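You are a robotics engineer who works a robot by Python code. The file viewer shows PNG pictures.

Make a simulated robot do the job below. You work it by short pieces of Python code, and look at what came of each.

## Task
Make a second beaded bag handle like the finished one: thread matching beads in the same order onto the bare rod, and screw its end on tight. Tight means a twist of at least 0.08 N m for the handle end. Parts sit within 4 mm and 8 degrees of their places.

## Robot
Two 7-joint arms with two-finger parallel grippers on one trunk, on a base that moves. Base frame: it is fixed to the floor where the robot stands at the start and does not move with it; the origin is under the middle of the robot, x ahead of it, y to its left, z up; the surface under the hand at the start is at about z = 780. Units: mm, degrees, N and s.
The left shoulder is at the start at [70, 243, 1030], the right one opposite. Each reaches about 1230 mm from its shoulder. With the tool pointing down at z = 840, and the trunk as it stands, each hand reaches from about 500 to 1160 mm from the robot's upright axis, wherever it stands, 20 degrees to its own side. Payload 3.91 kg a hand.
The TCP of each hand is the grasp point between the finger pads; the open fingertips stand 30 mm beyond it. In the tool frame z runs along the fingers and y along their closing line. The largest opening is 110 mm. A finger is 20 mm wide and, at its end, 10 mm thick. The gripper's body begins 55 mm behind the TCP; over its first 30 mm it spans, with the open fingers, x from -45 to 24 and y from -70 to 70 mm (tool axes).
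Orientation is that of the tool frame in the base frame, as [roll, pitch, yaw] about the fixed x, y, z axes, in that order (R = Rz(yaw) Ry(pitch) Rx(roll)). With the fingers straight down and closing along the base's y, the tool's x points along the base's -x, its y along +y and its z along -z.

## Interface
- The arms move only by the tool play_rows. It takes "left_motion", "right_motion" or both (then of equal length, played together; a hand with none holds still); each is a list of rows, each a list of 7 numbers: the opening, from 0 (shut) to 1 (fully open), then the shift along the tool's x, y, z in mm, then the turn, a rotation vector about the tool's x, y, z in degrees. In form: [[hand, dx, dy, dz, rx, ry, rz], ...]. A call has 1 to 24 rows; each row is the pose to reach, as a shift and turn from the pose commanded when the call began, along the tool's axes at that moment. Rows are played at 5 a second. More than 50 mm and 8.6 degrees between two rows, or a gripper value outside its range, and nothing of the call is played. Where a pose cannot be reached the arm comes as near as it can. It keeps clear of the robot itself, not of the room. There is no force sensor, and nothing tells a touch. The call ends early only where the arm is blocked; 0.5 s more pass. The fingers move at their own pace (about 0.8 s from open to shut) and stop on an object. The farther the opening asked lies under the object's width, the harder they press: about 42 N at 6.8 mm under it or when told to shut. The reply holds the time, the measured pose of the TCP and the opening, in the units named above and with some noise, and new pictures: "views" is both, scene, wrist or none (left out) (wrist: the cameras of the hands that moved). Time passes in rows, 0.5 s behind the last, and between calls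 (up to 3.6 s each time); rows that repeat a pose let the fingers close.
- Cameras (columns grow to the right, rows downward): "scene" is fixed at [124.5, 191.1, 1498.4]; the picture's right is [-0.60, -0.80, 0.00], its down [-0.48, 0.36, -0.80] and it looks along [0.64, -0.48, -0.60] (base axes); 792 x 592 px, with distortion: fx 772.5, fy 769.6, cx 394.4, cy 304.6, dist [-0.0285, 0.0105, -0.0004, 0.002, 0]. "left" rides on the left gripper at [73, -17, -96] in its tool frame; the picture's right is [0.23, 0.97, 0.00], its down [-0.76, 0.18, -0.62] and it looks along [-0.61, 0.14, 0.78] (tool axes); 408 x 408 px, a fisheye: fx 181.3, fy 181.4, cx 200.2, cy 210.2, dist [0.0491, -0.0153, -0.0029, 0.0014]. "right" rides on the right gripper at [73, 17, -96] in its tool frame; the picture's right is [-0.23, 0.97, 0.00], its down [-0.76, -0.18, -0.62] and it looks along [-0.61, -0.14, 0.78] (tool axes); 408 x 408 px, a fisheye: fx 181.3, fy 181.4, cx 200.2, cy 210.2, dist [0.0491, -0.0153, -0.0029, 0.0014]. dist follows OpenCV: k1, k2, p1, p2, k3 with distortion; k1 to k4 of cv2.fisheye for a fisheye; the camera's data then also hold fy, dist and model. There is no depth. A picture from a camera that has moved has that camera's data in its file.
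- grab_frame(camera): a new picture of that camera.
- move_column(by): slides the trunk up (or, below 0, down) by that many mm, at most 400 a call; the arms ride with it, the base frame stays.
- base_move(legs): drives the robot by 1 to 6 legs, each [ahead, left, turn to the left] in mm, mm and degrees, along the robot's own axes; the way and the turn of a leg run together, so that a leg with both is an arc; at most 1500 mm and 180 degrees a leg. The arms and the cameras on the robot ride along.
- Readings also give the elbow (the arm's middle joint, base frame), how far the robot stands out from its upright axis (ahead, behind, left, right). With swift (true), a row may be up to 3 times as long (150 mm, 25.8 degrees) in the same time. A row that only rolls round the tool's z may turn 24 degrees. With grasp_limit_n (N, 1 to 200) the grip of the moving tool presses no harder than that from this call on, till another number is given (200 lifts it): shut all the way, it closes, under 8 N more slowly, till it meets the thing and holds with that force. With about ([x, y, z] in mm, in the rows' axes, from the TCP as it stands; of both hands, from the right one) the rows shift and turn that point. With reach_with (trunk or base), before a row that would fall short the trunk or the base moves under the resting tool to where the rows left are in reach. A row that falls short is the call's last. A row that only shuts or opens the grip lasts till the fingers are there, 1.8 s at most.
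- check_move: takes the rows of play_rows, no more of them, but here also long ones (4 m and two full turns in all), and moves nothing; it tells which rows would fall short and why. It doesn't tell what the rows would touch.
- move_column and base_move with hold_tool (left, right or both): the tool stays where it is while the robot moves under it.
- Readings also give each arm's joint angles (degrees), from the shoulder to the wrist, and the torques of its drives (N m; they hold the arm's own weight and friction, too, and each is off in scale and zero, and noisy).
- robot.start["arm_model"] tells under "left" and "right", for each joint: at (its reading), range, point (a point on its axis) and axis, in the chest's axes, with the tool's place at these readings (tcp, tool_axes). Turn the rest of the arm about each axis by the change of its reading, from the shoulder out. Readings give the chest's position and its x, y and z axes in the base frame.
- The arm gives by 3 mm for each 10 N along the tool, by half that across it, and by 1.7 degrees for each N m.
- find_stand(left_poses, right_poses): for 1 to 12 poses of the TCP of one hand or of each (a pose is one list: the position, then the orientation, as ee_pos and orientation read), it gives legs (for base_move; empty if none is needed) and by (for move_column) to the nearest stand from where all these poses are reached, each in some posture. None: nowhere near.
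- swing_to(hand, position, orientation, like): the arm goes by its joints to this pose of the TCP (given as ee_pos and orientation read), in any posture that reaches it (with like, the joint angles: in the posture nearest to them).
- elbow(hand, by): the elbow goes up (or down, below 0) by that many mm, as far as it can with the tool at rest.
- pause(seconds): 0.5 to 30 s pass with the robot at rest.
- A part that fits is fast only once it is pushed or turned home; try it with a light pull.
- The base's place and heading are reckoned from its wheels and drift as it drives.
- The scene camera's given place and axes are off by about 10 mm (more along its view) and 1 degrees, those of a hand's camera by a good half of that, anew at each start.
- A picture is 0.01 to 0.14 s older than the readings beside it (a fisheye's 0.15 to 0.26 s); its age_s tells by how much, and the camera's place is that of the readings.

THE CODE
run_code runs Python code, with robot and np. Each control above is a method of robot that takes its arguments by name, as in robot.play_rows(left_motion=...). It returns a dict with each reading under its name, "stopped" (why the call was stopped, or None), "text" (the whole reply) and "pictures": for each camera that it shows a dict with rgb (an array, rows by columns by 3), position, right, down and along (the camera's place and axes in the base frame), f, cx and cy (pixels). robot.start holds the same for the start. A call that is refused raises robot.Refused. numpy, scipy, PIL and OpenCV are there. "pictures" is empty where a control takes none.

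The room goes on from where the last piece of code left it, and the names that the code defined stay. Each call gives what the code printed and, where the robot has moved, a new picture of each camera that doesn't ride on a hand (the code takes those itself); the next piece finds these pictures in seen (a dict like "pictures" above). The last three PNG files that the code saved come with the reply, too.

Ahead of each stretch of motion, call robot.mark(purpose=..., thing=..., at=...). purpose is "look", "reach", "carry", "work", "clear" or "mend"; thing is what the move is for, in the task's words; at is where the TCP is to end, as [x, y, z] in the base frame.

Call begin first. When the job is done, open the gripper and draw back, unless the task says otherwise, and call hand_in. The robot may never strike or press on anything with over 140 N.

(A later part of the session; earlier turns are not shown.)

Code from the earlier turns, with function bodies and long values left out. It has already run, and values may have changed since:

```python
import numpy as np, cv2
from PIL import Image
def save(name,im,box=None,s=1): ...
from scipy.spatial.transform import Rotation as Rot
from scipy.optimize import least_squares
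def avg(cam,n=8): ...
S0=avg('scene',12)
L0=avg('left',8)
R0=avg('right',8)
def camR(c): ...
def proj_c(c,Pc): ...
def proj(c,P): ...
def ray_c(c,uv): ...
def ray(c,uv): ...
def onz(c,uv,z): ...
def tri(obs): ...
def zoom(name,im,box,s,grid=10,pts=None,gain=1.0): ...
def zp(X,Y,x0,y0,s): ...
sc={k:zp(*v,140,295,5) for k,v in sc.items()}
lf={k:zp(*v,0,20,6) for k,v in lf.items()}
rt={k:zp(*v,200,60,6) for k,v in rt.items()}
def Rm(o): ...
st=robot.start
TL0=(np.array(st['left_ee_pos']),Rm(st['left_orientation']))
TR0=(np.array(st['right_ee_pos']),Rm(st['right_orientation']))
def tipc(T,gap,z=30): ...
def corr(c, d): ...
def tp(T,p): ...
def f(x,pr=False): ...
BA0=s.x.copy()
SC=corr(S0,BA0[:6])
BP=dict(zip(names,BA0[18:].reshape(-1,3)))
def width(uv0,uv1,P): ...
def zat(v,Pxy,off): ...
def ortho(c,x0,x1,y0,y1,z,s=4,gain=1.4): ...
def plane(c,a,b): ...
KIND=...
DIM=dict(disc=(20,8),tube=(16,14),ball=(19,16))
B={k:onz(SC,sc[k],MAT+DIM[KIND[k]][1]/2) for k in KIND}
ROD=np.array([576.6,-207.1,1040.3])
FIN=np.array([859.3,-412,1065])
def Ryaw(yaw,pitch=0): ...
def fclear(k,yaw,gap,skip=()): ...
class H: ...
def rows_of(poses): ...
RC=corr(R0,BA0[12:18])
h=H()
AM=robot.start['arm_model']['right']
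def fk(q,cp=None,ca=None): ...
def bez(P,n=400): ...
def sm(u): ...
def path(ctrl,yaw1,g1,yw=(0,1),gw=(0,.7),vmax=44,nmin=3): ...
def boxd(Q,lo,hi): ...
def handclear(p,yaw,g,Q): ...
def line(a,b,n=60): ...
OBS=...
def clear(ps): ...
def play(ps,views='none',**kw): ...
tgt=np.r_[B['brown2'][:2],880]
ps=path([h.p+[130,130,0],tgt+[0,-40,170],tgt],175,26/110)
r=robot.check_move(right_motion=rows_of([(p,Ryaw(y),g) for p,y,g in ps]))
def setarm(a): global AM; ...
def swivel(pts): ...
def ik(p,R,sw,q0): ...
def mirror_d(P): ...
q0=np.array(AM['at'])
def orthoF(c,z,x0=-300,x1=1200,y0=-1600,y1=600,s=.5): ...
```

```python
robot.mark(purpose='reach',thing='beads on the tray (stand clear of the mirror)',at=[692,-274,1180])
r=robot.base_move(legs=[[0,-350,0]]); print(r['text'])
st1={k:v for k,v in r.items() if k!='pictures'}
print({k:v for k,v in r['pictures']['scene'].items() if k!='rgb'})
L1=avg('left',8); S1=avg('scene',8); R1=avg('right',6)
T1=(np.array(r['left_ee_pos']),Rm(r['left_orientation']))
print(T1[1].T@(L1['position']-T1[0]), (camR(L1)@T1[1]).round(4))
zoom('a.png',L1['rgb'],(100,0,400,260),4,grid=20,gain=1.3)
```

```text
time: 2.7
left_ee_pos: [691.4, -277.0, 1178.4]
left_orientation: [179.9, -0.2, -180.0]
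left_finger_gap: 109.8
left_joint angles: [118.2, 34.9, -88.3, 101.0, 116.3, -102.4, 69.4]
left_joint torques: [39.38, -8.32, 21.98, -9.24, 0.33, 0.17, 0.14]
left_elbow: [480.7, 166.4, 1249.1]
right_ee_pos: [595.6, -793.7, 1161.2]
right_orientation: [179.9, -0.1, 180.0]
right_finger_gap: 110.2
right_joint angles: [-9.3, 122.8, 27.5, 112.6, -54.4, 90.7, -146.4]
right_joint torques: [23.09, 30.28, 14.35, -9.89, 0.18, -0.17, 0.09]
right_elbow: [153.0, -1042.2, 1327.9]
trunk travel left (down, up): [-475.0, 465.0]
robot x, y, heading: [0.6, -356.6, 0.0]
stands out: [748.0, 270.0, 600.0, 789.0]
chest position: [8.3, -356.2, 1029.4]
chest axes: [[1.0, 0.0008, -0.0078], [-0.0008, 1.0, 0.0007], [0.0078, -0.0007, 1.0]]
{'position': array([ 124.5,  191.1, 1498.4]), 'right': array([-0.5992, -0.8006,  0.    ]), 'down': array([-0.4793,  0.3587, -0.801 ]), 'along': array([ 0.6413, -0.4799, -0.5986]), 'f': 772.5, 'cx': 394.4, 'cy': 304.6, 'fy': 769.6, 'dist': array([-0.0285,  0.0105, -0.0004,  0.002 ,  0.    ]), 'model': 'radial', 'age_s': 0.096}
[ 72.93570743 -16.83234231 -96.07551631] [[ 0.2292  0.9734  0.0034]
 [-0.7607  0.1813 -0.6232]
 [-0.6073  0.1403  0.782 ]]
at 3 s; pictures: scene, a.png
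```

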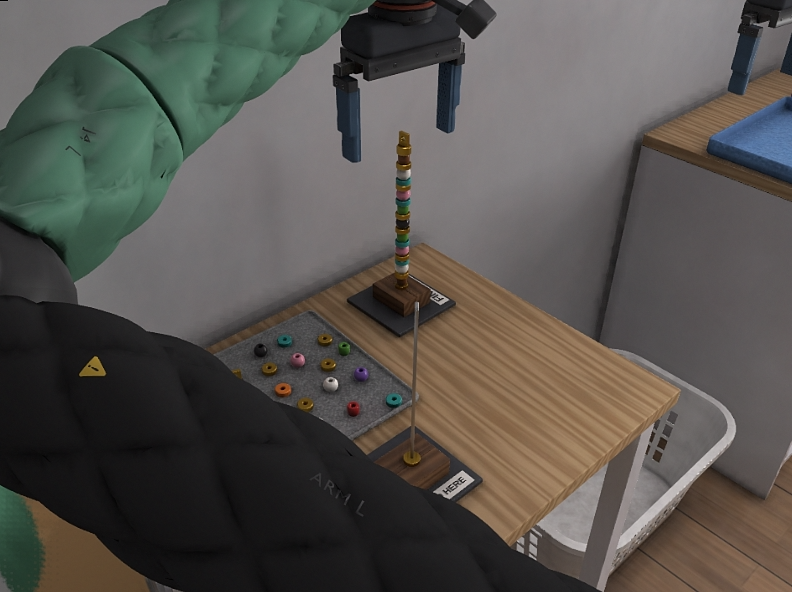

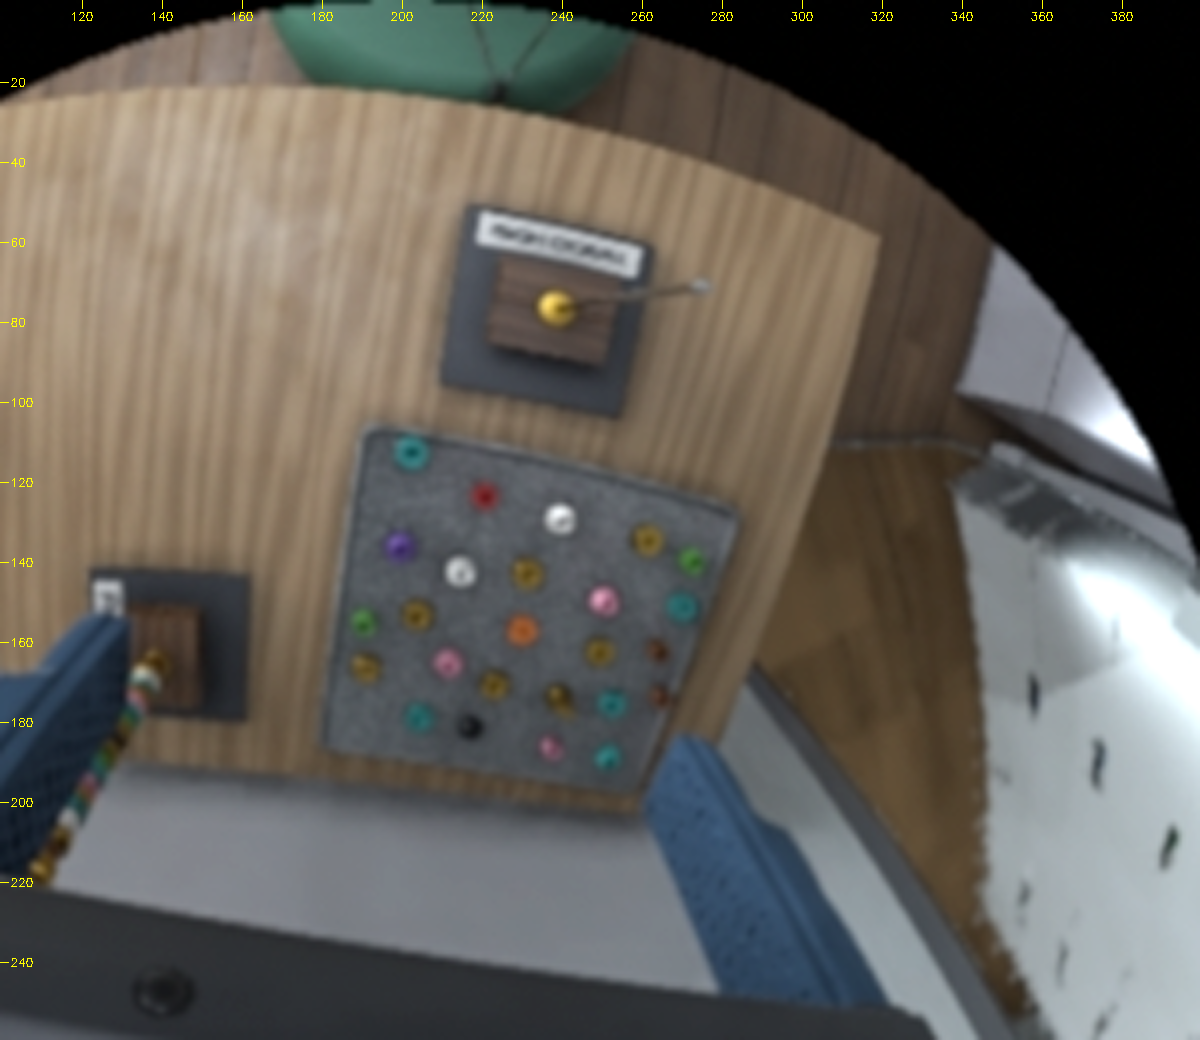

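```python
h=H(); h.p=T1[0].copy(); h.R=Ryaw(180); h.g=1.0; h.log=[]; h.yaw=180.
def handclear(p,yaw,g,Q):
    q=(Q-p)@Ryaw(yaw); w=g*55+15
    d=min(boxd(q,(-10,-w,-55),(10,w,32)),boxd(q,(-45,-70,-115),(24,70,-55)),np.linalg.norm(q-[84,-19,-108],axis=1).min()-34,boxd(q,(0,-30,-135),(84,10,-110)))
    zz=np.clip(q[:,2],-190,-115); d=min(d,np.linalg.norm(q-np.c_[0*zz,0*zz,zz],axis=1).min()-50)
    return d
OBS.pop('left',None)
def play(ps,views='none',**kw):
    out=None
    for i in range(0,len(ps),24):
        ch=ps[i:i+24]; a=dict(kw)
        if views!='none' and i+24>=len(ps): a['views']=views
        out=robot.play_rows(left_motion=rows_of([(np.array(p,float),Ryaw(y),g) for p,y,g in ch]),**a)
        h.p=np.array(ch[-1][0],float); h.yaw=ch[-1][1]; h.R=Ryaw(h.yaw); h.g=ch[-1][2]
        h.r=out; h.log.append((h.p.copy(),h.yaw,h.g,{k:v for k,v in out.items() if k!='pictures'}))
        e=np.degrees(Rot.from_matrix(h.R.T@Rm(out['left_orientation'])).as_rotvec())
        print('t',out['time'],'cmd',h.p.round(1),round(h.yaw,1),'err',(np.array(out['left_ee_pos'])-h.p).round(1),e.round(1),'gap',out['left_finger_gap'],'elbow',out['left_elbow'],out['stopped'])
        if out['stopped']: print(out['text']); raise RuntimeError('stopped')
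    return out
def chk(ps): return robot.check_move(left_motion=rows_of([(np.array(p,float),Ryaw(y),g) for p,y,g in ps[:24]]))['text']
tgt=np.r_[B['brown2'][:2],865]
ps=path([h.p+[50,70,-40],tgt+[0,-20,130],tgt],180,25/110)
c=clear(ps); print(len(ps),c,chk(ps))
assert min(c.values())>25
robot.mark(purpose='reach',thing='brown tube bead',at=[*tgt[:2],817])
r=play(ps,views='wrist'); print(r['text'])
pw=r['pictures']['left']
L2=avg('left',6); S2=avg('scene',4)
print(pw['position'],L2['position'],pw['along'],L2['along'])
zoom('a.png',L2['rgb'],(40,0,380,260),4,grid=20,gain=1.3)
```

```text
13 {'rod': 106, 'fin': 174, 'mirror': 59} every row is in reach
t 6.5 cmd [780.4 -56.2 865. ] 180.0 err [-0.8 -0.9  2.8] [0.  0.3 0. ] gap 24.5 elbow [419.3, 301.0, 1083.3] None
time: 6.5
left_ee_pos: [779.6, -57.1, 867.8]
left_orientation: [-180.0, -0.3, 180.0]
left_finger_gap: 24.5
left_joint angles: [99.6, 53.3, -99.0, 103.4, 95.2, -87.3, 49.5]
left_joint torques: [37.58, -6.35, 25.48, -1.28, 0.25, 0.07, 0.07]
left_elbow: [419.3, 301.0, 1083.3]
right_ee_pos: [596.5, -795.0, 1161.3]
right_orientation: [179.8, -0.1, 180.0]
right_finger_gap: 110.2
right_joint angles: [-9.2, 122.5, 27.3, 112.5, -54.6, 90.7, -146.5]
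right_joint torques: [23.59, 31.52, 15.56, -9.18, 0.27, -0.24, 0.13]
right_elbow: [150.2, -1045.0, 1324.8]
left joints allow a turn about the tool's z of: [220.0, -120.0]
trunk travel left (down, up): [-475.0, 465.0]
robot x, y, heading: [0.6, -356.2, 0.1]
stands out: [837.0, 270.0, 742.0, 790.0]
chest position: [9.2, -356.5, 1028.2]
chest axes: [[1.0, 0.0011, -0.0077], [-0.0011, 1.0, 0.0006], [0.0077, -0.0006, 1.0]]
[706.  -74.4 964.2] [706.  -74.4 964.2] [ 0.6028  0.1399 -0.7855] [ 0.6028  0.1399 -0.7855]
at 7 s; pictures: scene, a.png
```

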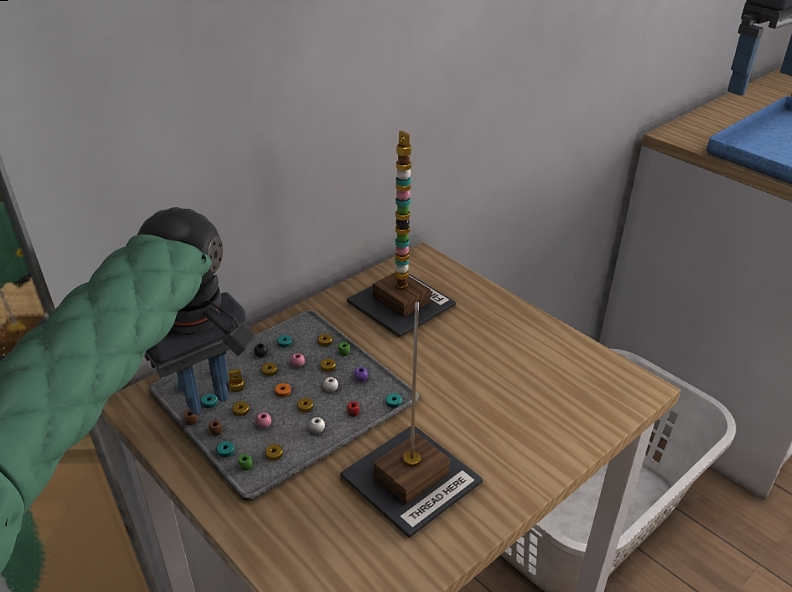

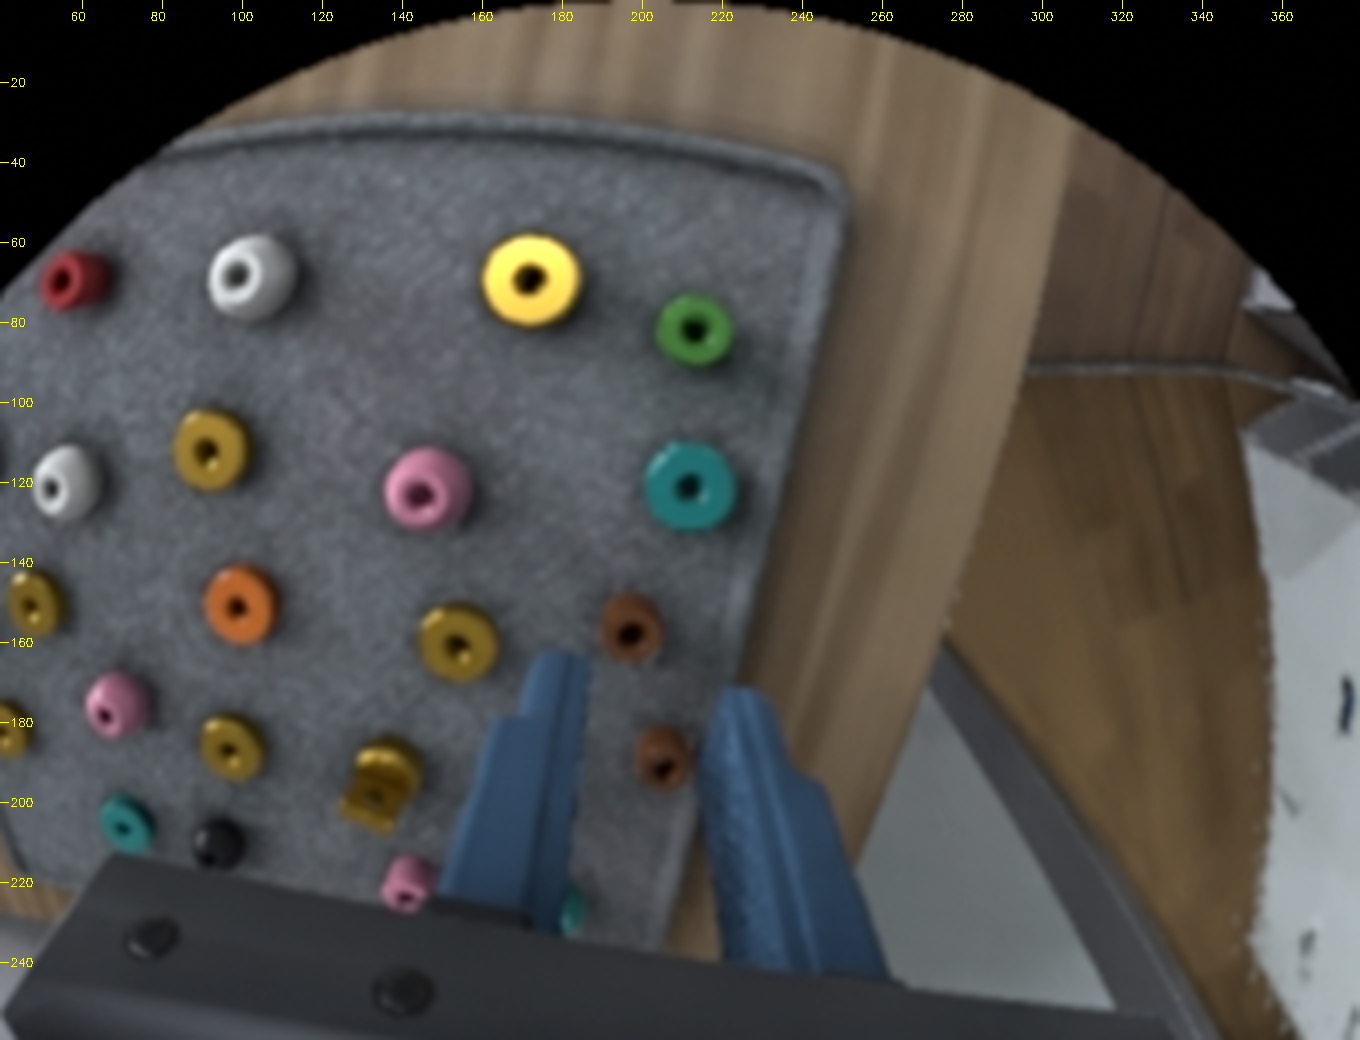

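```python
R2=robot.grab_frame(camera='right')['pictures']['right']
print(R0['position'],R1['position'],R2['position'],L0['position'],L1['position'])
def lum(c): return (c['rgbf'] if 'rgbf' in c else c['rgb'].astype(np.float32)).max(2)
def hole(c,uv,rad):
    I=lum(c); s=6; W=int(rad*2.5)+3; x0,y0=int(round(uv[0]))-W,int(round(uv[1]))-W
    z=cv2.resize(I[y0:y0+2*W+1,x0:x0+2*W+1],None,fx=s,fy=s,interpolation=cv2.INTER_CUBIC)
    Y,X=np.mgrid[:z.shape[0],:z.shape[1]]; X=x0+(X+.5)/s-.5; Y=y0+(Y+.5)/s-.5
    cu=np.array(uv,float)
    for it in range(6):
        d=np.hypot(X-cu[0],Y-cu[1]); ring=np.median(z[(d>rad*1.1)&(d<rad*1.5)]); lo=z[d<rad].min()
        w=np.clip((lo+.6*(ring-lo)-z)/(.3*(ring-lo)+1e-6),0,1)*(d<rad*1.25)
        cu=np.array([(w*X).sum(),(w*Y).sum()])/(w.sum()+1e-9)
    return cu
sh=dict(tealball=(221,424),pinktube=(380,353),teal1=(725,221),gold1=(924,217),green1=(1021,254),pink1=(789,305),gold2=(940,342),gold3=(648,362),purple=(1104,376),white1=(954,428),orange=(714,467),teal2=(346,521),gold4=(505,560),gold5=(827,541),red=(1067,551),teal3=(1271,519),brown1=(249,595),brown2=(375,647),pink2=(616,606),white2=(885,631),teal4=(427,762),gold6=(670,777),green2=(524,819))
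sh={k:hole(S0,zp(*v,140,295,5),2.2) for k,v in sh.items()}
l2=dict(red=(62,281),white2=(236,276),gold6=(529,279),green2=(694,330),teal4=(688,486),pink2=(420,494),gold5=(206,451),white1=(50,488),gold2=(31,606),orange=(238,607),gold4=(457,645),brown2=(631,634),brown1=(662,768),pink1=(105,716),gold3=(228,750),teal1=(122,828),pinktube=(405,897))
l2={k:zp(*v,40,0,4) for k,v in l2.items()}
l2={k:hole(L2,v,3.0*181/np.linalg.norm(B[k]-L2['position'])*1.1) for k,v in l2.items()}
l1=dict(teal3=(412,452),red=(485,496),white2=(560,519),gold6=(648,540),green2=(692,561),teal4=(683,607),purple=(400,547),white1=(460,572),gold5=(528,574),pink2=(603,601),green1=(364,622),gold2=(417,615),orange=(522,631),gold4=(600,652),brown2=(658,651),gold1=(366,668),pink1=(448,663),gold3=(495,684),teal2=(612,704),teal1=(419,717),black=(470,727),pinktube=(551,747),tealball=(608,757),flange=(557,308),rodtop=(703,286))
l1={k:zp(*v,100,0,4) for k,v in l1.items()}
zoom('a.png',L2['rgb'],(130,50,250,230),7,gain=1.3,pts=list(l2.values()))
T2=(np.array(h.r['left_ee_pos']),Rm(h.r['left_orientation']))
a=zoom(None,S2['rgb'],(165,350,245,445),9,gain=1.8,pts=proj(SC,tipc(T2,24.5)))
b=zoom(None,S1['rgb'],(325,80,475,175),9,gain=1.6,pts=proj(SC,tipc(T1,110)))
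Image.fromarray(a).save('b.png'); Image.fromarray(b).save('c.png')
```

```text
[ 523.4 -424.7 1256.5] [ 525.1 -777.6 1258. ] [ 524.5 -777.6 1256.4] [ 617.5   59.4 1276.1] [ 618.8 -294.  1274.7]
at 7 s; pictures: a.png, b.png, c.png
```

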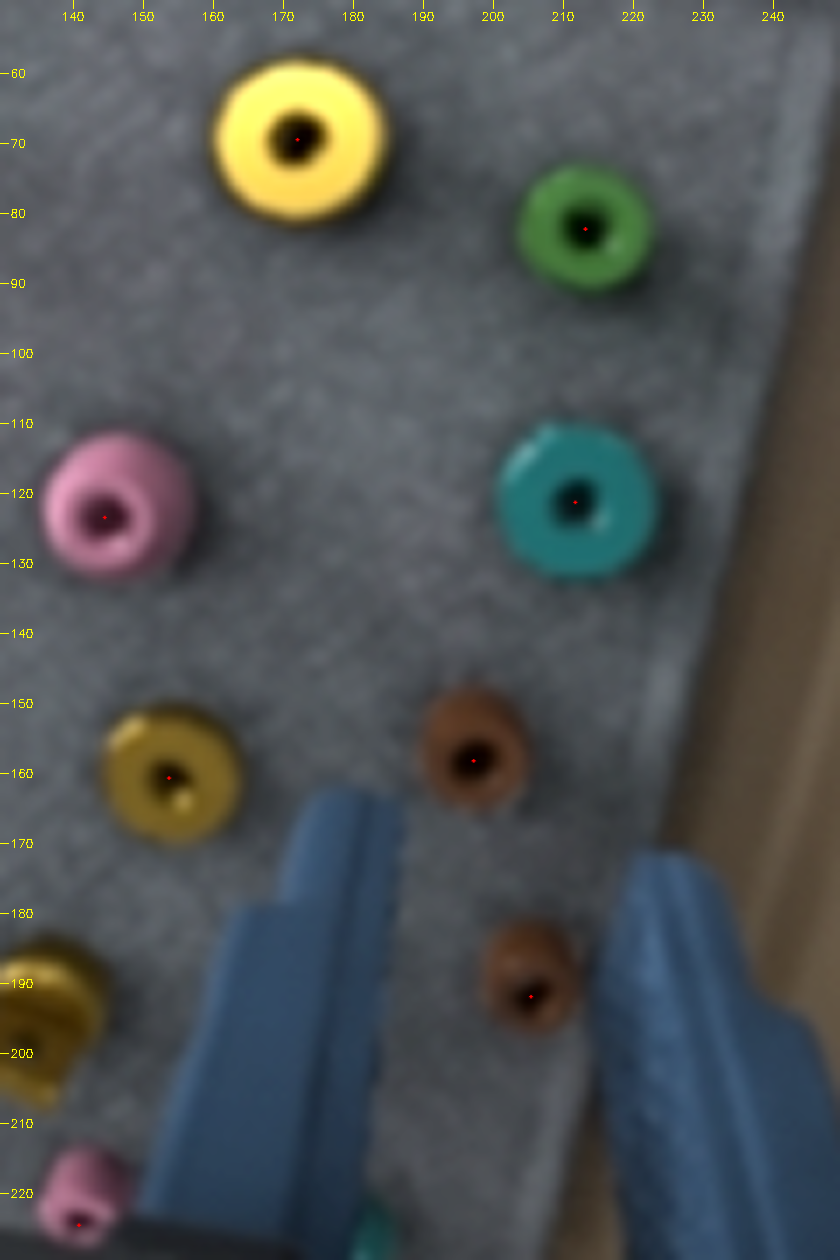

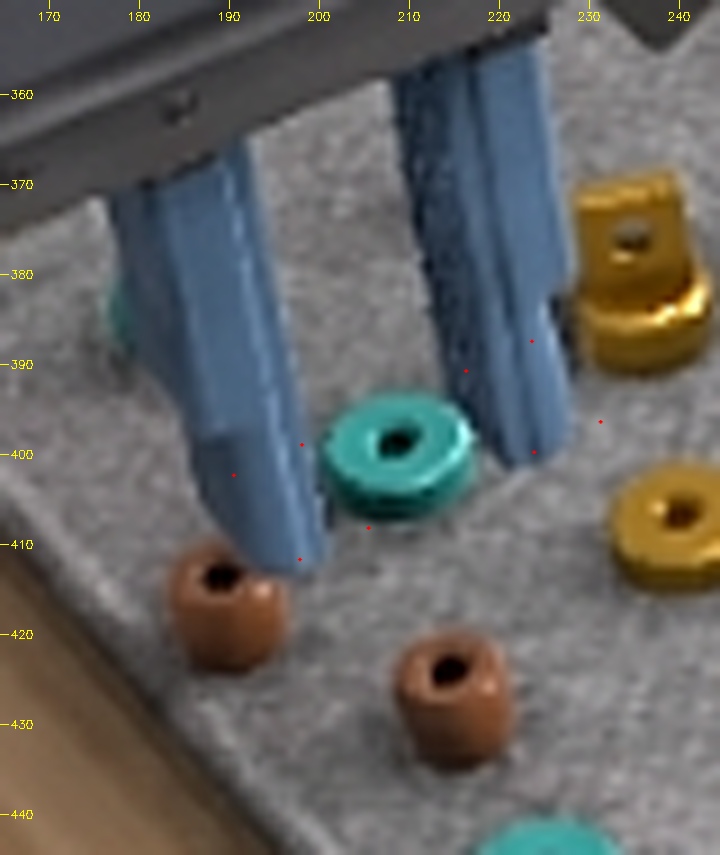

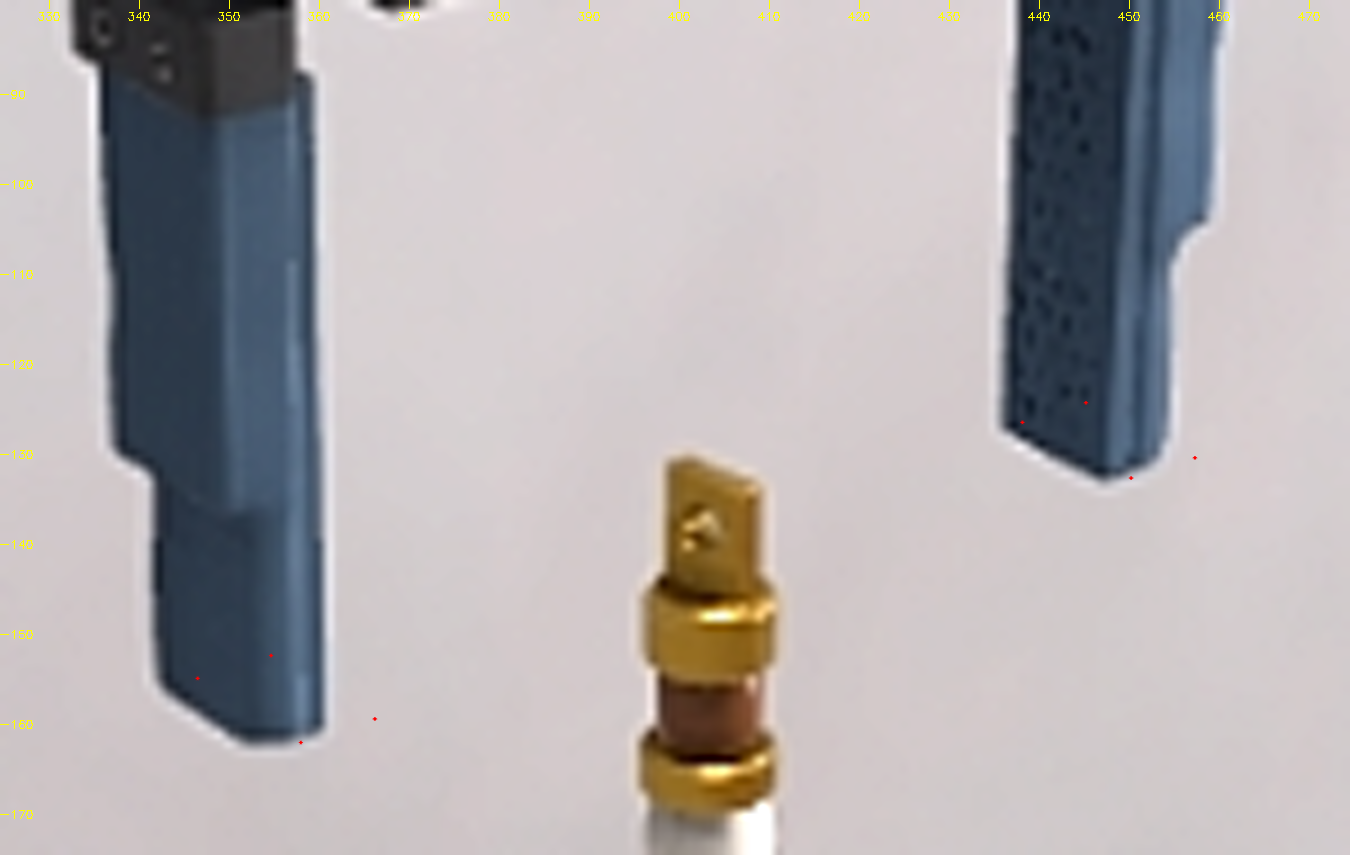

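```python
HC={'L1':L1,'L2':L2}
obs=[]  # cam, name, kind of point, uv, sigma
for k,v in sh.items(): obs.append(('S',k,'h',v,.35))
for k,v in sc.items():
    if k in KIND: obs.append(('S',k,'c',v,.35))
for k,v in l2.items():
    if k not in('pinktube',): obs.append(('L2',k,'h',v,.4))
for cam,o in (('L1',l1),('L0',lf),('R0',rt)):
    for k,v in o.items(): obs.append((cam,k,'c',v,.35))
obs+=[('S','flange','c',sc['flange'],.4),('S','rodtop','c',np.array([416.4,302.3]),.3)]
toolobs=[((-10,-55,30),(131.2,176.6)),((10,-55,30),(132.2,154)),((-10,55,30),(259.6,199.2)),((10,55,30),(269.6,183)),((10,-12.4,30),zp(405,797,130,50,7)),((10,12.4,30),zp(640,850,130,50,7))]
sceneobs=[('L1',(-10,-55,30),zp(1003,430,325,80,9)),('L1',(10,-55,30),zp(1105,484,325,80,9)),('L1',(10,55,30),zp(326,736,325,80,9)),('L2',(10,-12.4,30),zp(512,468,165,350,9)),('L2',(10,12.4,30),zp(332,568,165,350,9))]
# nominal mount
Rn=np.mean([camR(L1)@T1[1],camR(L2)@T2[1],camR(L0)@TL0[1]],0); u,_,vt=np.linalg.svd(Rn); Rn=u@vt; pn=np.array([73,-17,-96.])
CT=dict(L1); CT.pop('rgb');CT.pop('rgbf'); CT['position']=pn; CT['right'],CT['down'],CT['along']=Rn
def camat(ct,p,R,img=None):
    q=dict(ct); q['position']=p+R@ct['position']; q['right'],q['down'],q['along']=camR(ct)@R.T
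    if img is not None: q['rgb']=img['rgb']; q['rgbf']=img.get('rgbf',img['rgb'].astype(np.float32))
    return q
def handof(c):
    R=camR(c).T@Rn; return c['position']-R@pn,R
def meanpose(Ts): return np.mean([t[0] for t in Ts],0),Rot.from_matrix([t[1] for t in Ts]).mean().as_matrix()
HP={'L1':meanpose([T1,handof(L1)]),'L2':meanpose([T2,handof(L2)])}
print(HP['L1'][0],HP['L2'][0],handof(L2)[0])
kinds=['disc','tube','ball']
def unpack(x):
    d={}; d['S']=corr(S0,x[:6]); d['ct']=corr(CT,x[6:12]); d['L0']=corr(L0,x[6:12]+x[12:18]); d['R0']=corr(R0,x[18:24])
    d['zh']=dict(zip(kinds,x[24:27])); d['zc']=dict(zip(kinds,x[27:30])); d['tilt']=x[30:32]; d['flange']=x[32:35]; d['rodtop']=x[35:38]
    i=38; d['xy']={}
    for k in KIND: d['xy'][k]=x[i:i+2]; i+=2
    d['T']={}; d['dT']={}
    for k,(p,R) in HP.items():
        e=x[i:i+6]; i+=6; d['dT'][k]=e; d['T'][k]=(p+e[:3],Rot.from_rotvec(np.radians(e[3:])).as_matrix()@R); d[k]=camat(d['ct'],*d['T'][k])
    return d
def pt(d,k,w):
    if k in('flange','rodtop'): return d[k]
    xy=d['xy'][k]; return np.r_[xy,(d['zh'] if w=='h' else d['zc'])[KIND[k]]+(xy-[790,-160])@d['tilt']/100]
def fBA(x,pr=False):
    d=unpack(x); r=[x[:3]/[12,12,16],x[3:6]/1.,x[6:9]/4,x[9:12]/.6,x[12:15]/5,x[15:18]/.3,x[18:21]/7,x[21:24]/.7,d['tilt']/.15,(d['flange'][:2]-d['rodtop'][:2])/.7]
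    for k,e in d['dT'].items(): r+=[e[:3]/.7,e[3:]/.12]
    E={}
    for c,k,w,uv,sg in obs:
        e=proj(d[c],pt(d,k,w))-uv; r.append(e/sg); E.setdefault((c,w),[]).append(e)
        if pr and k in('rodtop','flange'): print(c,k,e.round(2))
    for p,uv in toolobs:
        e=proj(d['ct'],np.array(p,float))-uv; r.append(e/.8)
        if pr: print('tool',p,e.round(1))
    for k,p,uv in sceneobs:
        e=proj(d['S'],tp(d['T'][k],p))-uv; r.append(e/.6)
        if pr: print('scene',k,p,e.round(1))
    if pr: print({k:np.sqrt(np.mean(np.square(v),0)).round(2).tolist() for k,v in E.items()})
    return np.concatenate(r)
x0=np.r_[BA0[:12],np.zeros(6),BA0[12:18],790,796,798,786,789,790,0,0,BP['flange'],BP['rodtop'],np.ravel([B[k][:2] for k in KIND]),np.zeros(6*len(HP))]
s=least_squares(fBA,x0,loss='soft_l1',f_scale=2); fBA(s.x,True); X=s.x; D=unpack(X)
cov=np.linalg.inv(s.jac.T@s.jac); sd=np.sqrt(np.diag(cov))
print(X[:12].round(2),sd[:12].round(2)); print(D['zh'],D['zc'],sd[24:30].round(1),D['tilt'],D['flange'],D['rodtop'],sd[32:38].round(1)); print(D['dT']); print('cam',D['ct']['position'])
print({k:v.round(1).tolist() for k,v in D['xy'].items()})
```

```text
[ 691.42590356 -276.89303379 1178.43712372] [779.02009975 -57.24781348 867.78882704] [778.4401995  -57.39562695 867.77765407]
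L1 flange [ 0.01 -0.09]
L1 rodtop [-0.06 -0.38]
L0 flange [-0.3   0.06]
R0 flange [-0.07 -0.04]
R0 rodtop [-0.04  0.07]
S flange [-0.26  0.08]
S rodtop [-0.14 -0.02]
tool (-10, -55, 30) [0.9 0. ]
tool (10, -55, 30) [ 0.8 -0.2]
tool (-10, 55, 30) [-0.3  2.2]
tool (10, 55, 30) [-0.9 -0.6]
tool (10, -12.4, 30) [0.8 0.2]
tool (10, 12.4, 30) [-1.  -0.6]
scene L1 (-10, -55, 30) [-0.3 -0.2]
scene L1 (10, -55, 30) [0.5 0.1]
scene L1 (10, 55, 30) [ 1.2 -0.4]
scene L2 (10, -12.4, 30) [-1.   1.4]
scene L2 (10, 12.4, 30) [ 0.1 -1. ]
{('S', 'h'): [0.1, 0.1], ('S', 'c'): [0.1, 0.1], ('L2', 'h'): [0.13, 0.13], ('L1', 'c'): [0.15, 0.16], ('L0', 'c'): [0.2, 0.14], ('R0', 'c'): [0.14, 0.15]}
[ 2.223e+01  6.810e+00  8.270e+00 -1.000e-02  5.300e-01 -2.700e-01
 -1.540e+00  5.210e+00  4.340e+00  3.000e-02  3.500e-01  2.900e-01] [3.36 2.32 2.56 0.14 0.21 0.14 0.52 0.53 0.76 0.17 0.17 0.2 ]
{'disc': np.float64(794.06861299742), 'tube': np.float64(799.713077118089), 'ball': np.float64(801.8549757486232)} {'disc': np.float64(791.4839461191094), 'tube': np.float64(794.060675951152), 'ball': np.float64(795.2256830650639)} [1.2 1.2 1.2 1.3 1.3 1.3] [-0.01645957  0.01896864] [ 577.57292569 -211.15720499  819.0311435 ] [ 577.77403571 -211.07034247 1041.4444928 ] [0.9 1.  1.4 0.8 0.9 0.9]
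{'L1': array([-0.23819481,  0.40652816, -0.27331968, -0.03529801, -0.01421027,
        0.00531423]), 'L2': array([ 0.20501477, -0.18023553,  0.35355418,  0.02251492,  0.03341207,
       -0.01532961])}
cam [ 66.04433553 -16.95474531 -95.85889714]
{'tealball': [874.3, -64.4], 'pinktube': [877.5, -112.0], 'black': [874.9, -178.6], 'teal1': [877.3, -218.5], 'gold1': [845.5, -265.5], 'green1': [810.4, -274.8], 'pink1': [826.9, -209.4], 'gold2': [797.4, -239.5], 'gold3': [837.3, -170.8], 'purple': [751.9, -262.4], 'white1': [759.2, -218.8], 'orange': [791.1, -164.6], 'teal2': [829.8, -77.7], 'gold4': [792.3, -103.5], 'gold5': [749.6, -173.4], 'red': [704.9, -217.3], 'teal3': [688.7, -269.9], 'brown1': [813.9, -43.9], 'brown2': [778.5, -61.1], 'pink2': [753.6, -115.0], 'white2': [706.9, -164.2], 'teal4': [741.6, -55.8], 'gold6': [702.8, -100.1], 'green2': [707.0, -63.8]}
at 7 s; pictures: none, as the robot has not moved
```

```python
MAT=787.2; ROD=D['rodtop'].copy(); SC=D['S']; ct=D['ct']
for k in KIND: B[k]=np.r_[D['xy'][k],MAT+DIM[KIND[k]][1]/2]
B['end']=onz(SC,sc['end'],MAT+5); print(B['end'])
FIN=np.r_[onz(SC,(401.5,284.5),819)[:2],1066]
OBS['rod']=(line([*ROD[:2],815],ROD),10); OBS['fin']=(line([*FIN[:2],815],FIN),10)
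h.off=h.p-D['T']['L2'][0]; print(h.off)
tgt=np.r_[B['brown2'][:2],MAT+4.5+30]+h.off
ps=path([tgt+[0,0,25],tgt],180,h.g,vmax=20)
r=play(ps,views='wrist')
L3=avg('left',6); S3=avg('scene',4); T3=(np.array(r['left_ee_pos']),Rm(r['left_orientation'])); print(handof(L3)[0]-h.p)
C3=camat(ct,h.p-h.off,h.R,L3)
zoom('a.png',L3['rgb'],(150,130,260,230),9,gain=1.5,pts=[proj(C3,pt(D,k,'h')) for k in ('brown2','gold4','teal4')]+list(proj(ct,np.array([[0,0,20.],[0,0,30]]))))
zoom('b.png',S3['rgb'],(175,380,255,460),10,gain=1.8,pts=proj(SC,tipc((h.p-h.off,h.R),24.8)))
```

```text
[ 834.5637217  -119.62515731  792.2       ]
[ 1.14893599  1.25824939 -3.14238122]
t 8.0 cmd [779.6 -59.9 818.6] 180.0 err [-1.  -0.3  3. ] [0.  0.3 0. ] gap 24.5 elbow [422.5, 297.5, 1065.3] None
[-1.34091649 -0.37609357  3.13856234]
at 8 s; pictures: scene, a.png, b.png
```

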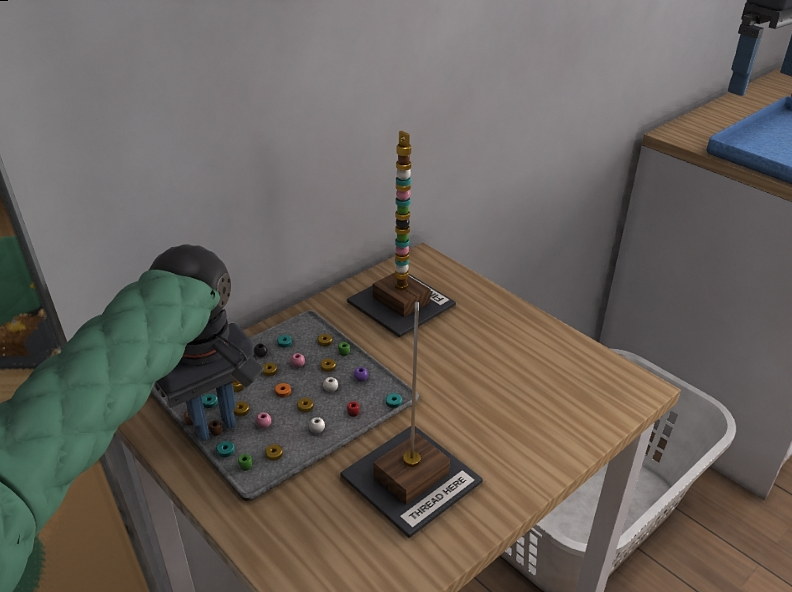

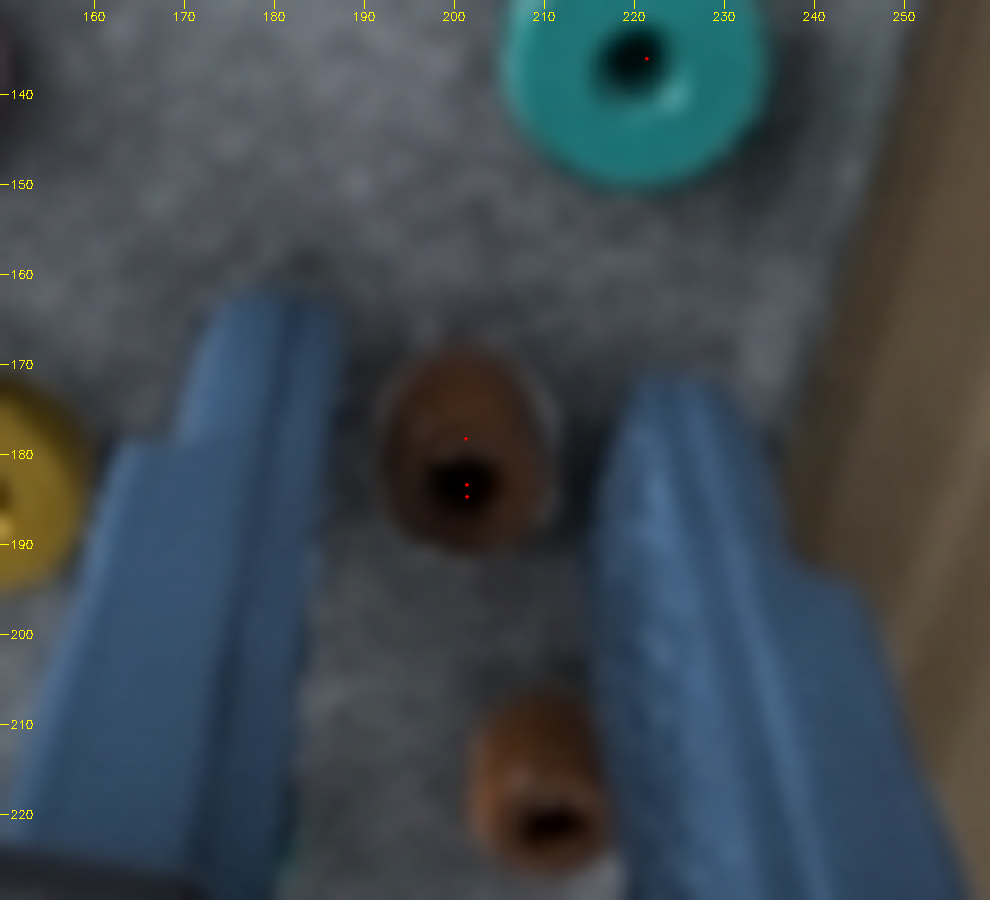

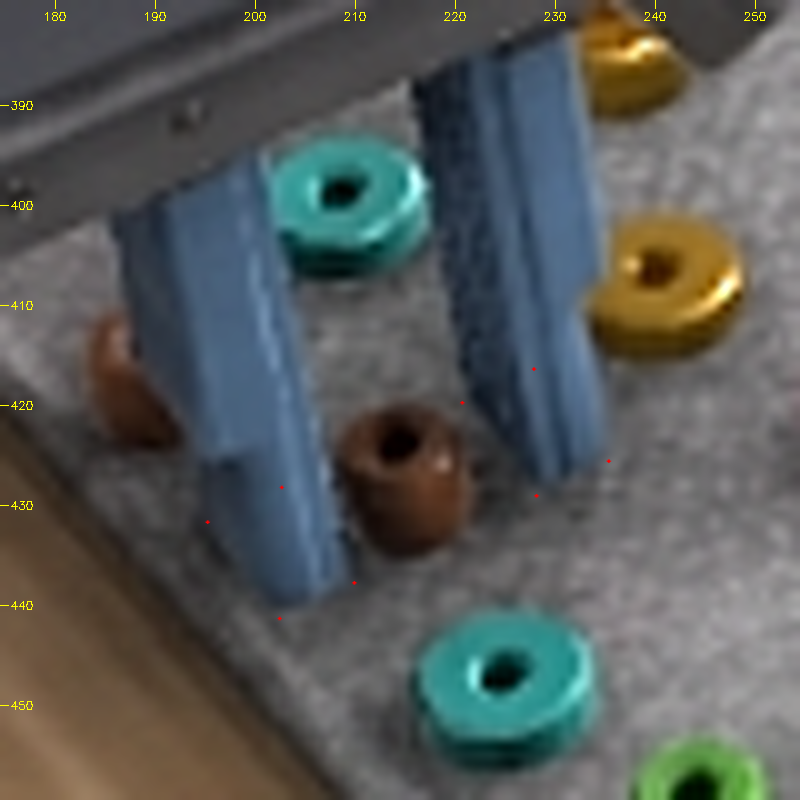

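```python
YR=168.
def grip(n=12,views='none'):
    return play([(h.p,h.yaw,0.)],views=views,grasp_limit_n=n)
def carry_path(tgt,yaw=None):
    yaw=YR if yaw is None else yaw
    d=h.p-tgt; d[2]=0; d/=np.linalg.norm(d)
    return path([h.p+[0,0,150],tgt+d*90+[0,0,35],tgt],yaw,0.,yw=(.12,.9))
r=grip(12,'wrist'); L4=avg('left',4)
tgt=ROD+[0,0,34.5+25]+h.off
ps=carry_path(tgt); c=clear(ps); print(len(ps),c,chk(ps))
assert 10<r['left_finger_gap']<18 and min(c.values())>8
robot.mark(purpose='carry',thing='brown tube bead onto the rod',at=(ROD+[0,0,20]).tolist())
r=play(ps,views='wrist')
L5=avg('left',8); S5=avg('scene',8); T5=(np.array(r['left_ee_pos']),Rm(r['left_orientation'])); print(handof(L5)[0]-h.p)
C5=camat(ct,*meanpose([T5,handof(L5)]),L5)
a=zoom(None,L4['rgb'],(170,130,235,220),10,gain=1.6,pts=list(proj(ct,np.array([[0,0,22.]]))))
b=zoom(None,L5['rgb'],(170,130,235,220),10,gain=1.6,pts=[proj(C5,ROD)]+list(proj(ct,np.array([[0,0,22.]]))))
Image.fromarray(np.hstack([a,b])).save('a.png')
zoom('b.png',S5['rgb'],(385,235,450,320),12,gain=1.6,pts=proj(SC,tipc(meanpose([T5,handof(L5)]),16)))
zoom('c.png',L5['rgb'],(40,0,380,260),3,grid=20,gain=1.3)
```

```text
t 9.1 cmd [779.6 -59.9 818.6] 180.0 err [-1.5 -0.5  3.3] [ 0.1  0.3 -0. ] gap 15.1 elbow [422.5, 297.5, 1065.3] None
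13 {'rod': 14, 'fin': 240, 'mirror': 63} every row is in reach
t 12.1 cmd [ 578.9 -209.8 1097.8] 168.0 err [-0.  -1.7  1.6] [ 0.   0.1 -0.1] gap 15.1 elbow [424.7, 259.0, 1206.0] None
[-0.22171135 -0.93985247  1.62134872]
at 12 s; pictures: scene, a.png, b.png, c.png
```

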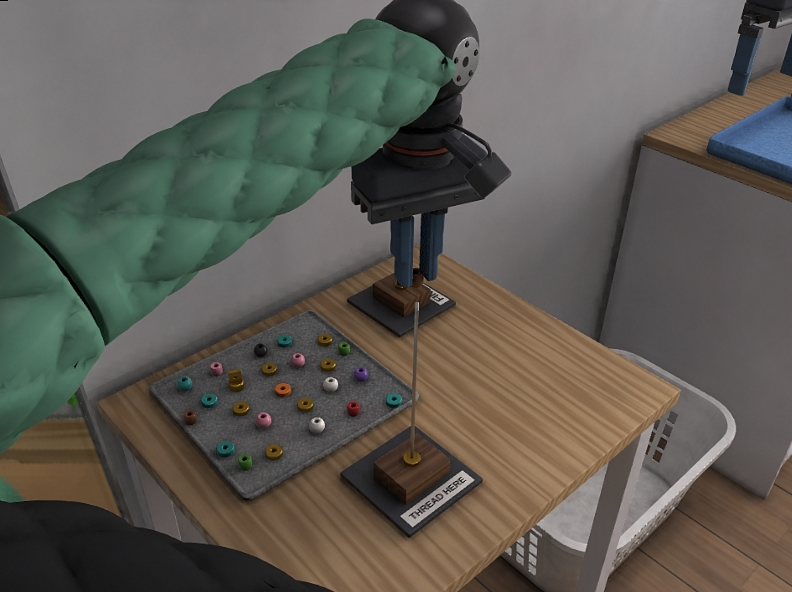

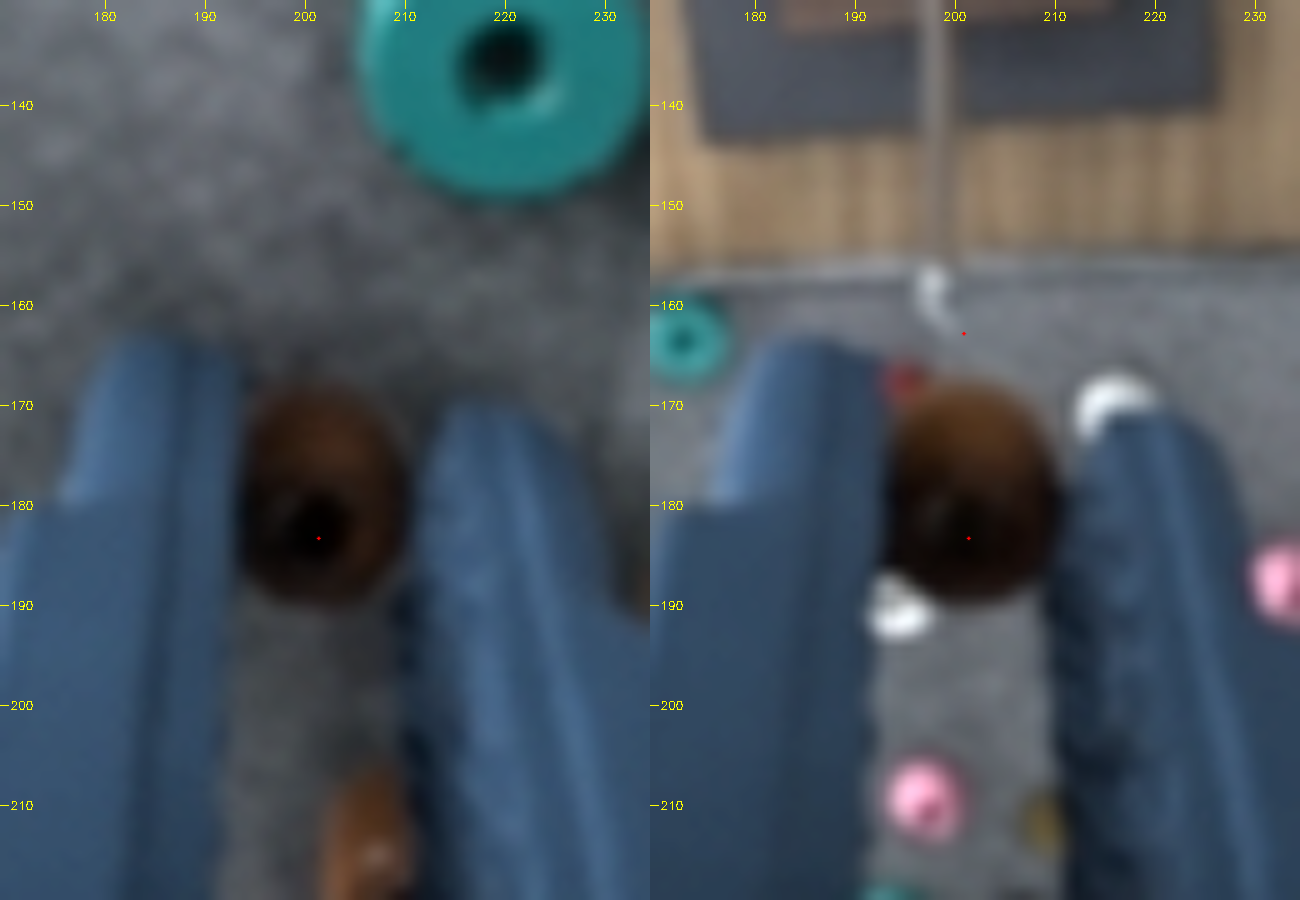

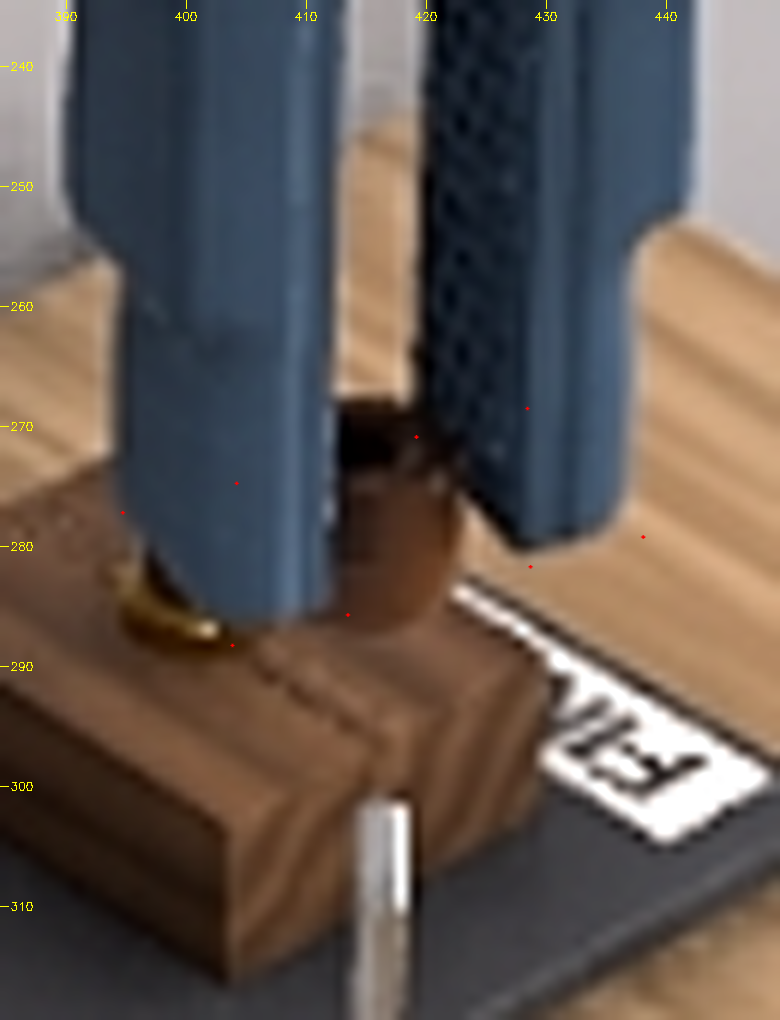

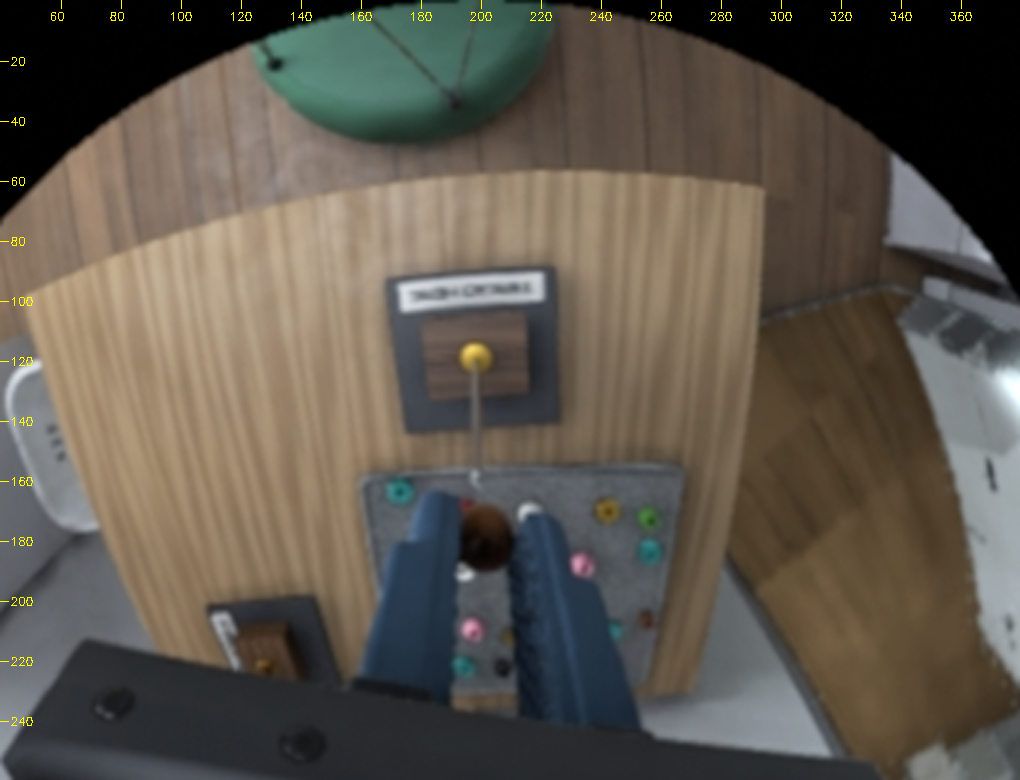

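```python
def vview(c,P,z0,z1,w=22,s=16,up=np.array([0,0,1.])):
    # view of the upright plane through P that faces the camera; columns: lateral mm, rows: height
    d=c['position']-P; d=d-up*(d@up); d/=np.linalg.norm(d); l=np.cross(up,d)
    a=np.arange(-w*s,w*s+1)/s; b=np.arange(z1*s,z0*s-1,-1)/s
    A,Bz=np.meshgrid(a,b); uv=proj(c,P+A.reshape(-1,1)*l+Bz.reshape(-1,1)*up).astype(np.float32)
    im=cv2.remap(c['rgbf'] if 'rgbf' in c else c['rgb'].astype(np.float32),uv[:,0].reshape(A.shape),uv[:,1].reshape(A.shape),cv2.INTER_CUBIC)
    return im,a,b,l,d
def vshow(im,a,b,gam=.7,marks=(0,)):
    o=np.ascontiguousarray((np.clip(im/255*1.15,0,1)**gam*255).astype(np.uint8))
    for i,x in enumerate(a):
        if abs(x-round(x))<1e-6:
            x=int(round(x)); cv2.line(o,(i,0),(i,10 if x%5==0 else 4),(255,255,0))
            if x%5==0: cv2.putText(o,str(x),(i-8,24),0,.4,(255,255,0))
    for j,z in enumerate(b):
        if abs(z/5-round(z/5))<1e-6: cv2.line(o,(0,j),(8,j),(255,255,0)); cv2.putText(o,str(int(round(z))),(10,j+4),0,.4,(255,255,0))
    for m in marks:
        i=int(np.argmin(abs(a-m)))
        for j in range(0,len(b),24): o[j:j+5,i]=(255,0,0)
    return o
def withimg(c,img): q=dict(c); q['rgb']=img['rgb']; q['rgbf']=img['rgbf']; return q
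Tn=(h.p-h.off,h.R)
CH=camat(ct,*Tn,L5)
v1=vview(CH,Tn[0]-[0,0,30],-55,35,s=12); v2=vview(withimg(SC,S5),ROD,-26,64,s=12)
print(v1[3:],v2[3:])
Image.fromarray(np.hstack([vshow(*v1[:3]),vshow(*v2[:3])])).save('a.png')
import matplotlib; matplotlib.use('Agg'); import matplotlib.pyplot as plt
fig,ax=plt.subplots(2,3,figsize=(16,9))
for A,(v,zs) in zip(ax.ravel(),[(v1,(-55,-45)),(v1,(-10,-6)),(v1,(0,6)),(v2,(-25,-15)),(v2,(27,32)),(v2,(46,56))]):
    m=(v[2]>zs[0])&(v[2]<zs[1]); pr=v[0][m].mean(0)
    for i,cn in enumerate('rgb'): A.plot(v[1],pr[:,i],cn)
    A.set_title(str(zs)); A.set_xticks(range(-14,15,2)); A.set_xlim(-14,14); A.grid()
plt.tight_layout(); plt.savefig('b.png',dpi=90); plt.close()
```

```text
(array([ 0.04183935, -0.99912435,  0.        ]), array([-0.99912435, -0.04183935,  0.        ])) (array([-0.635978  , -0.77170719,  0.        ]), array([-0.77170719,  0.635978  ,  0.        ]))
Traceback (most recent call last):
  File "code19", line 27, in <module>
    import matplotlib; matplotlib.use('Agg'); import matplotlib.pyplot as plt
    ^^^^^^^^^^^^^^^^^
ModuleNotFoundError: No module named 'matplotlib'
at 12 s; pictures: a.png
```

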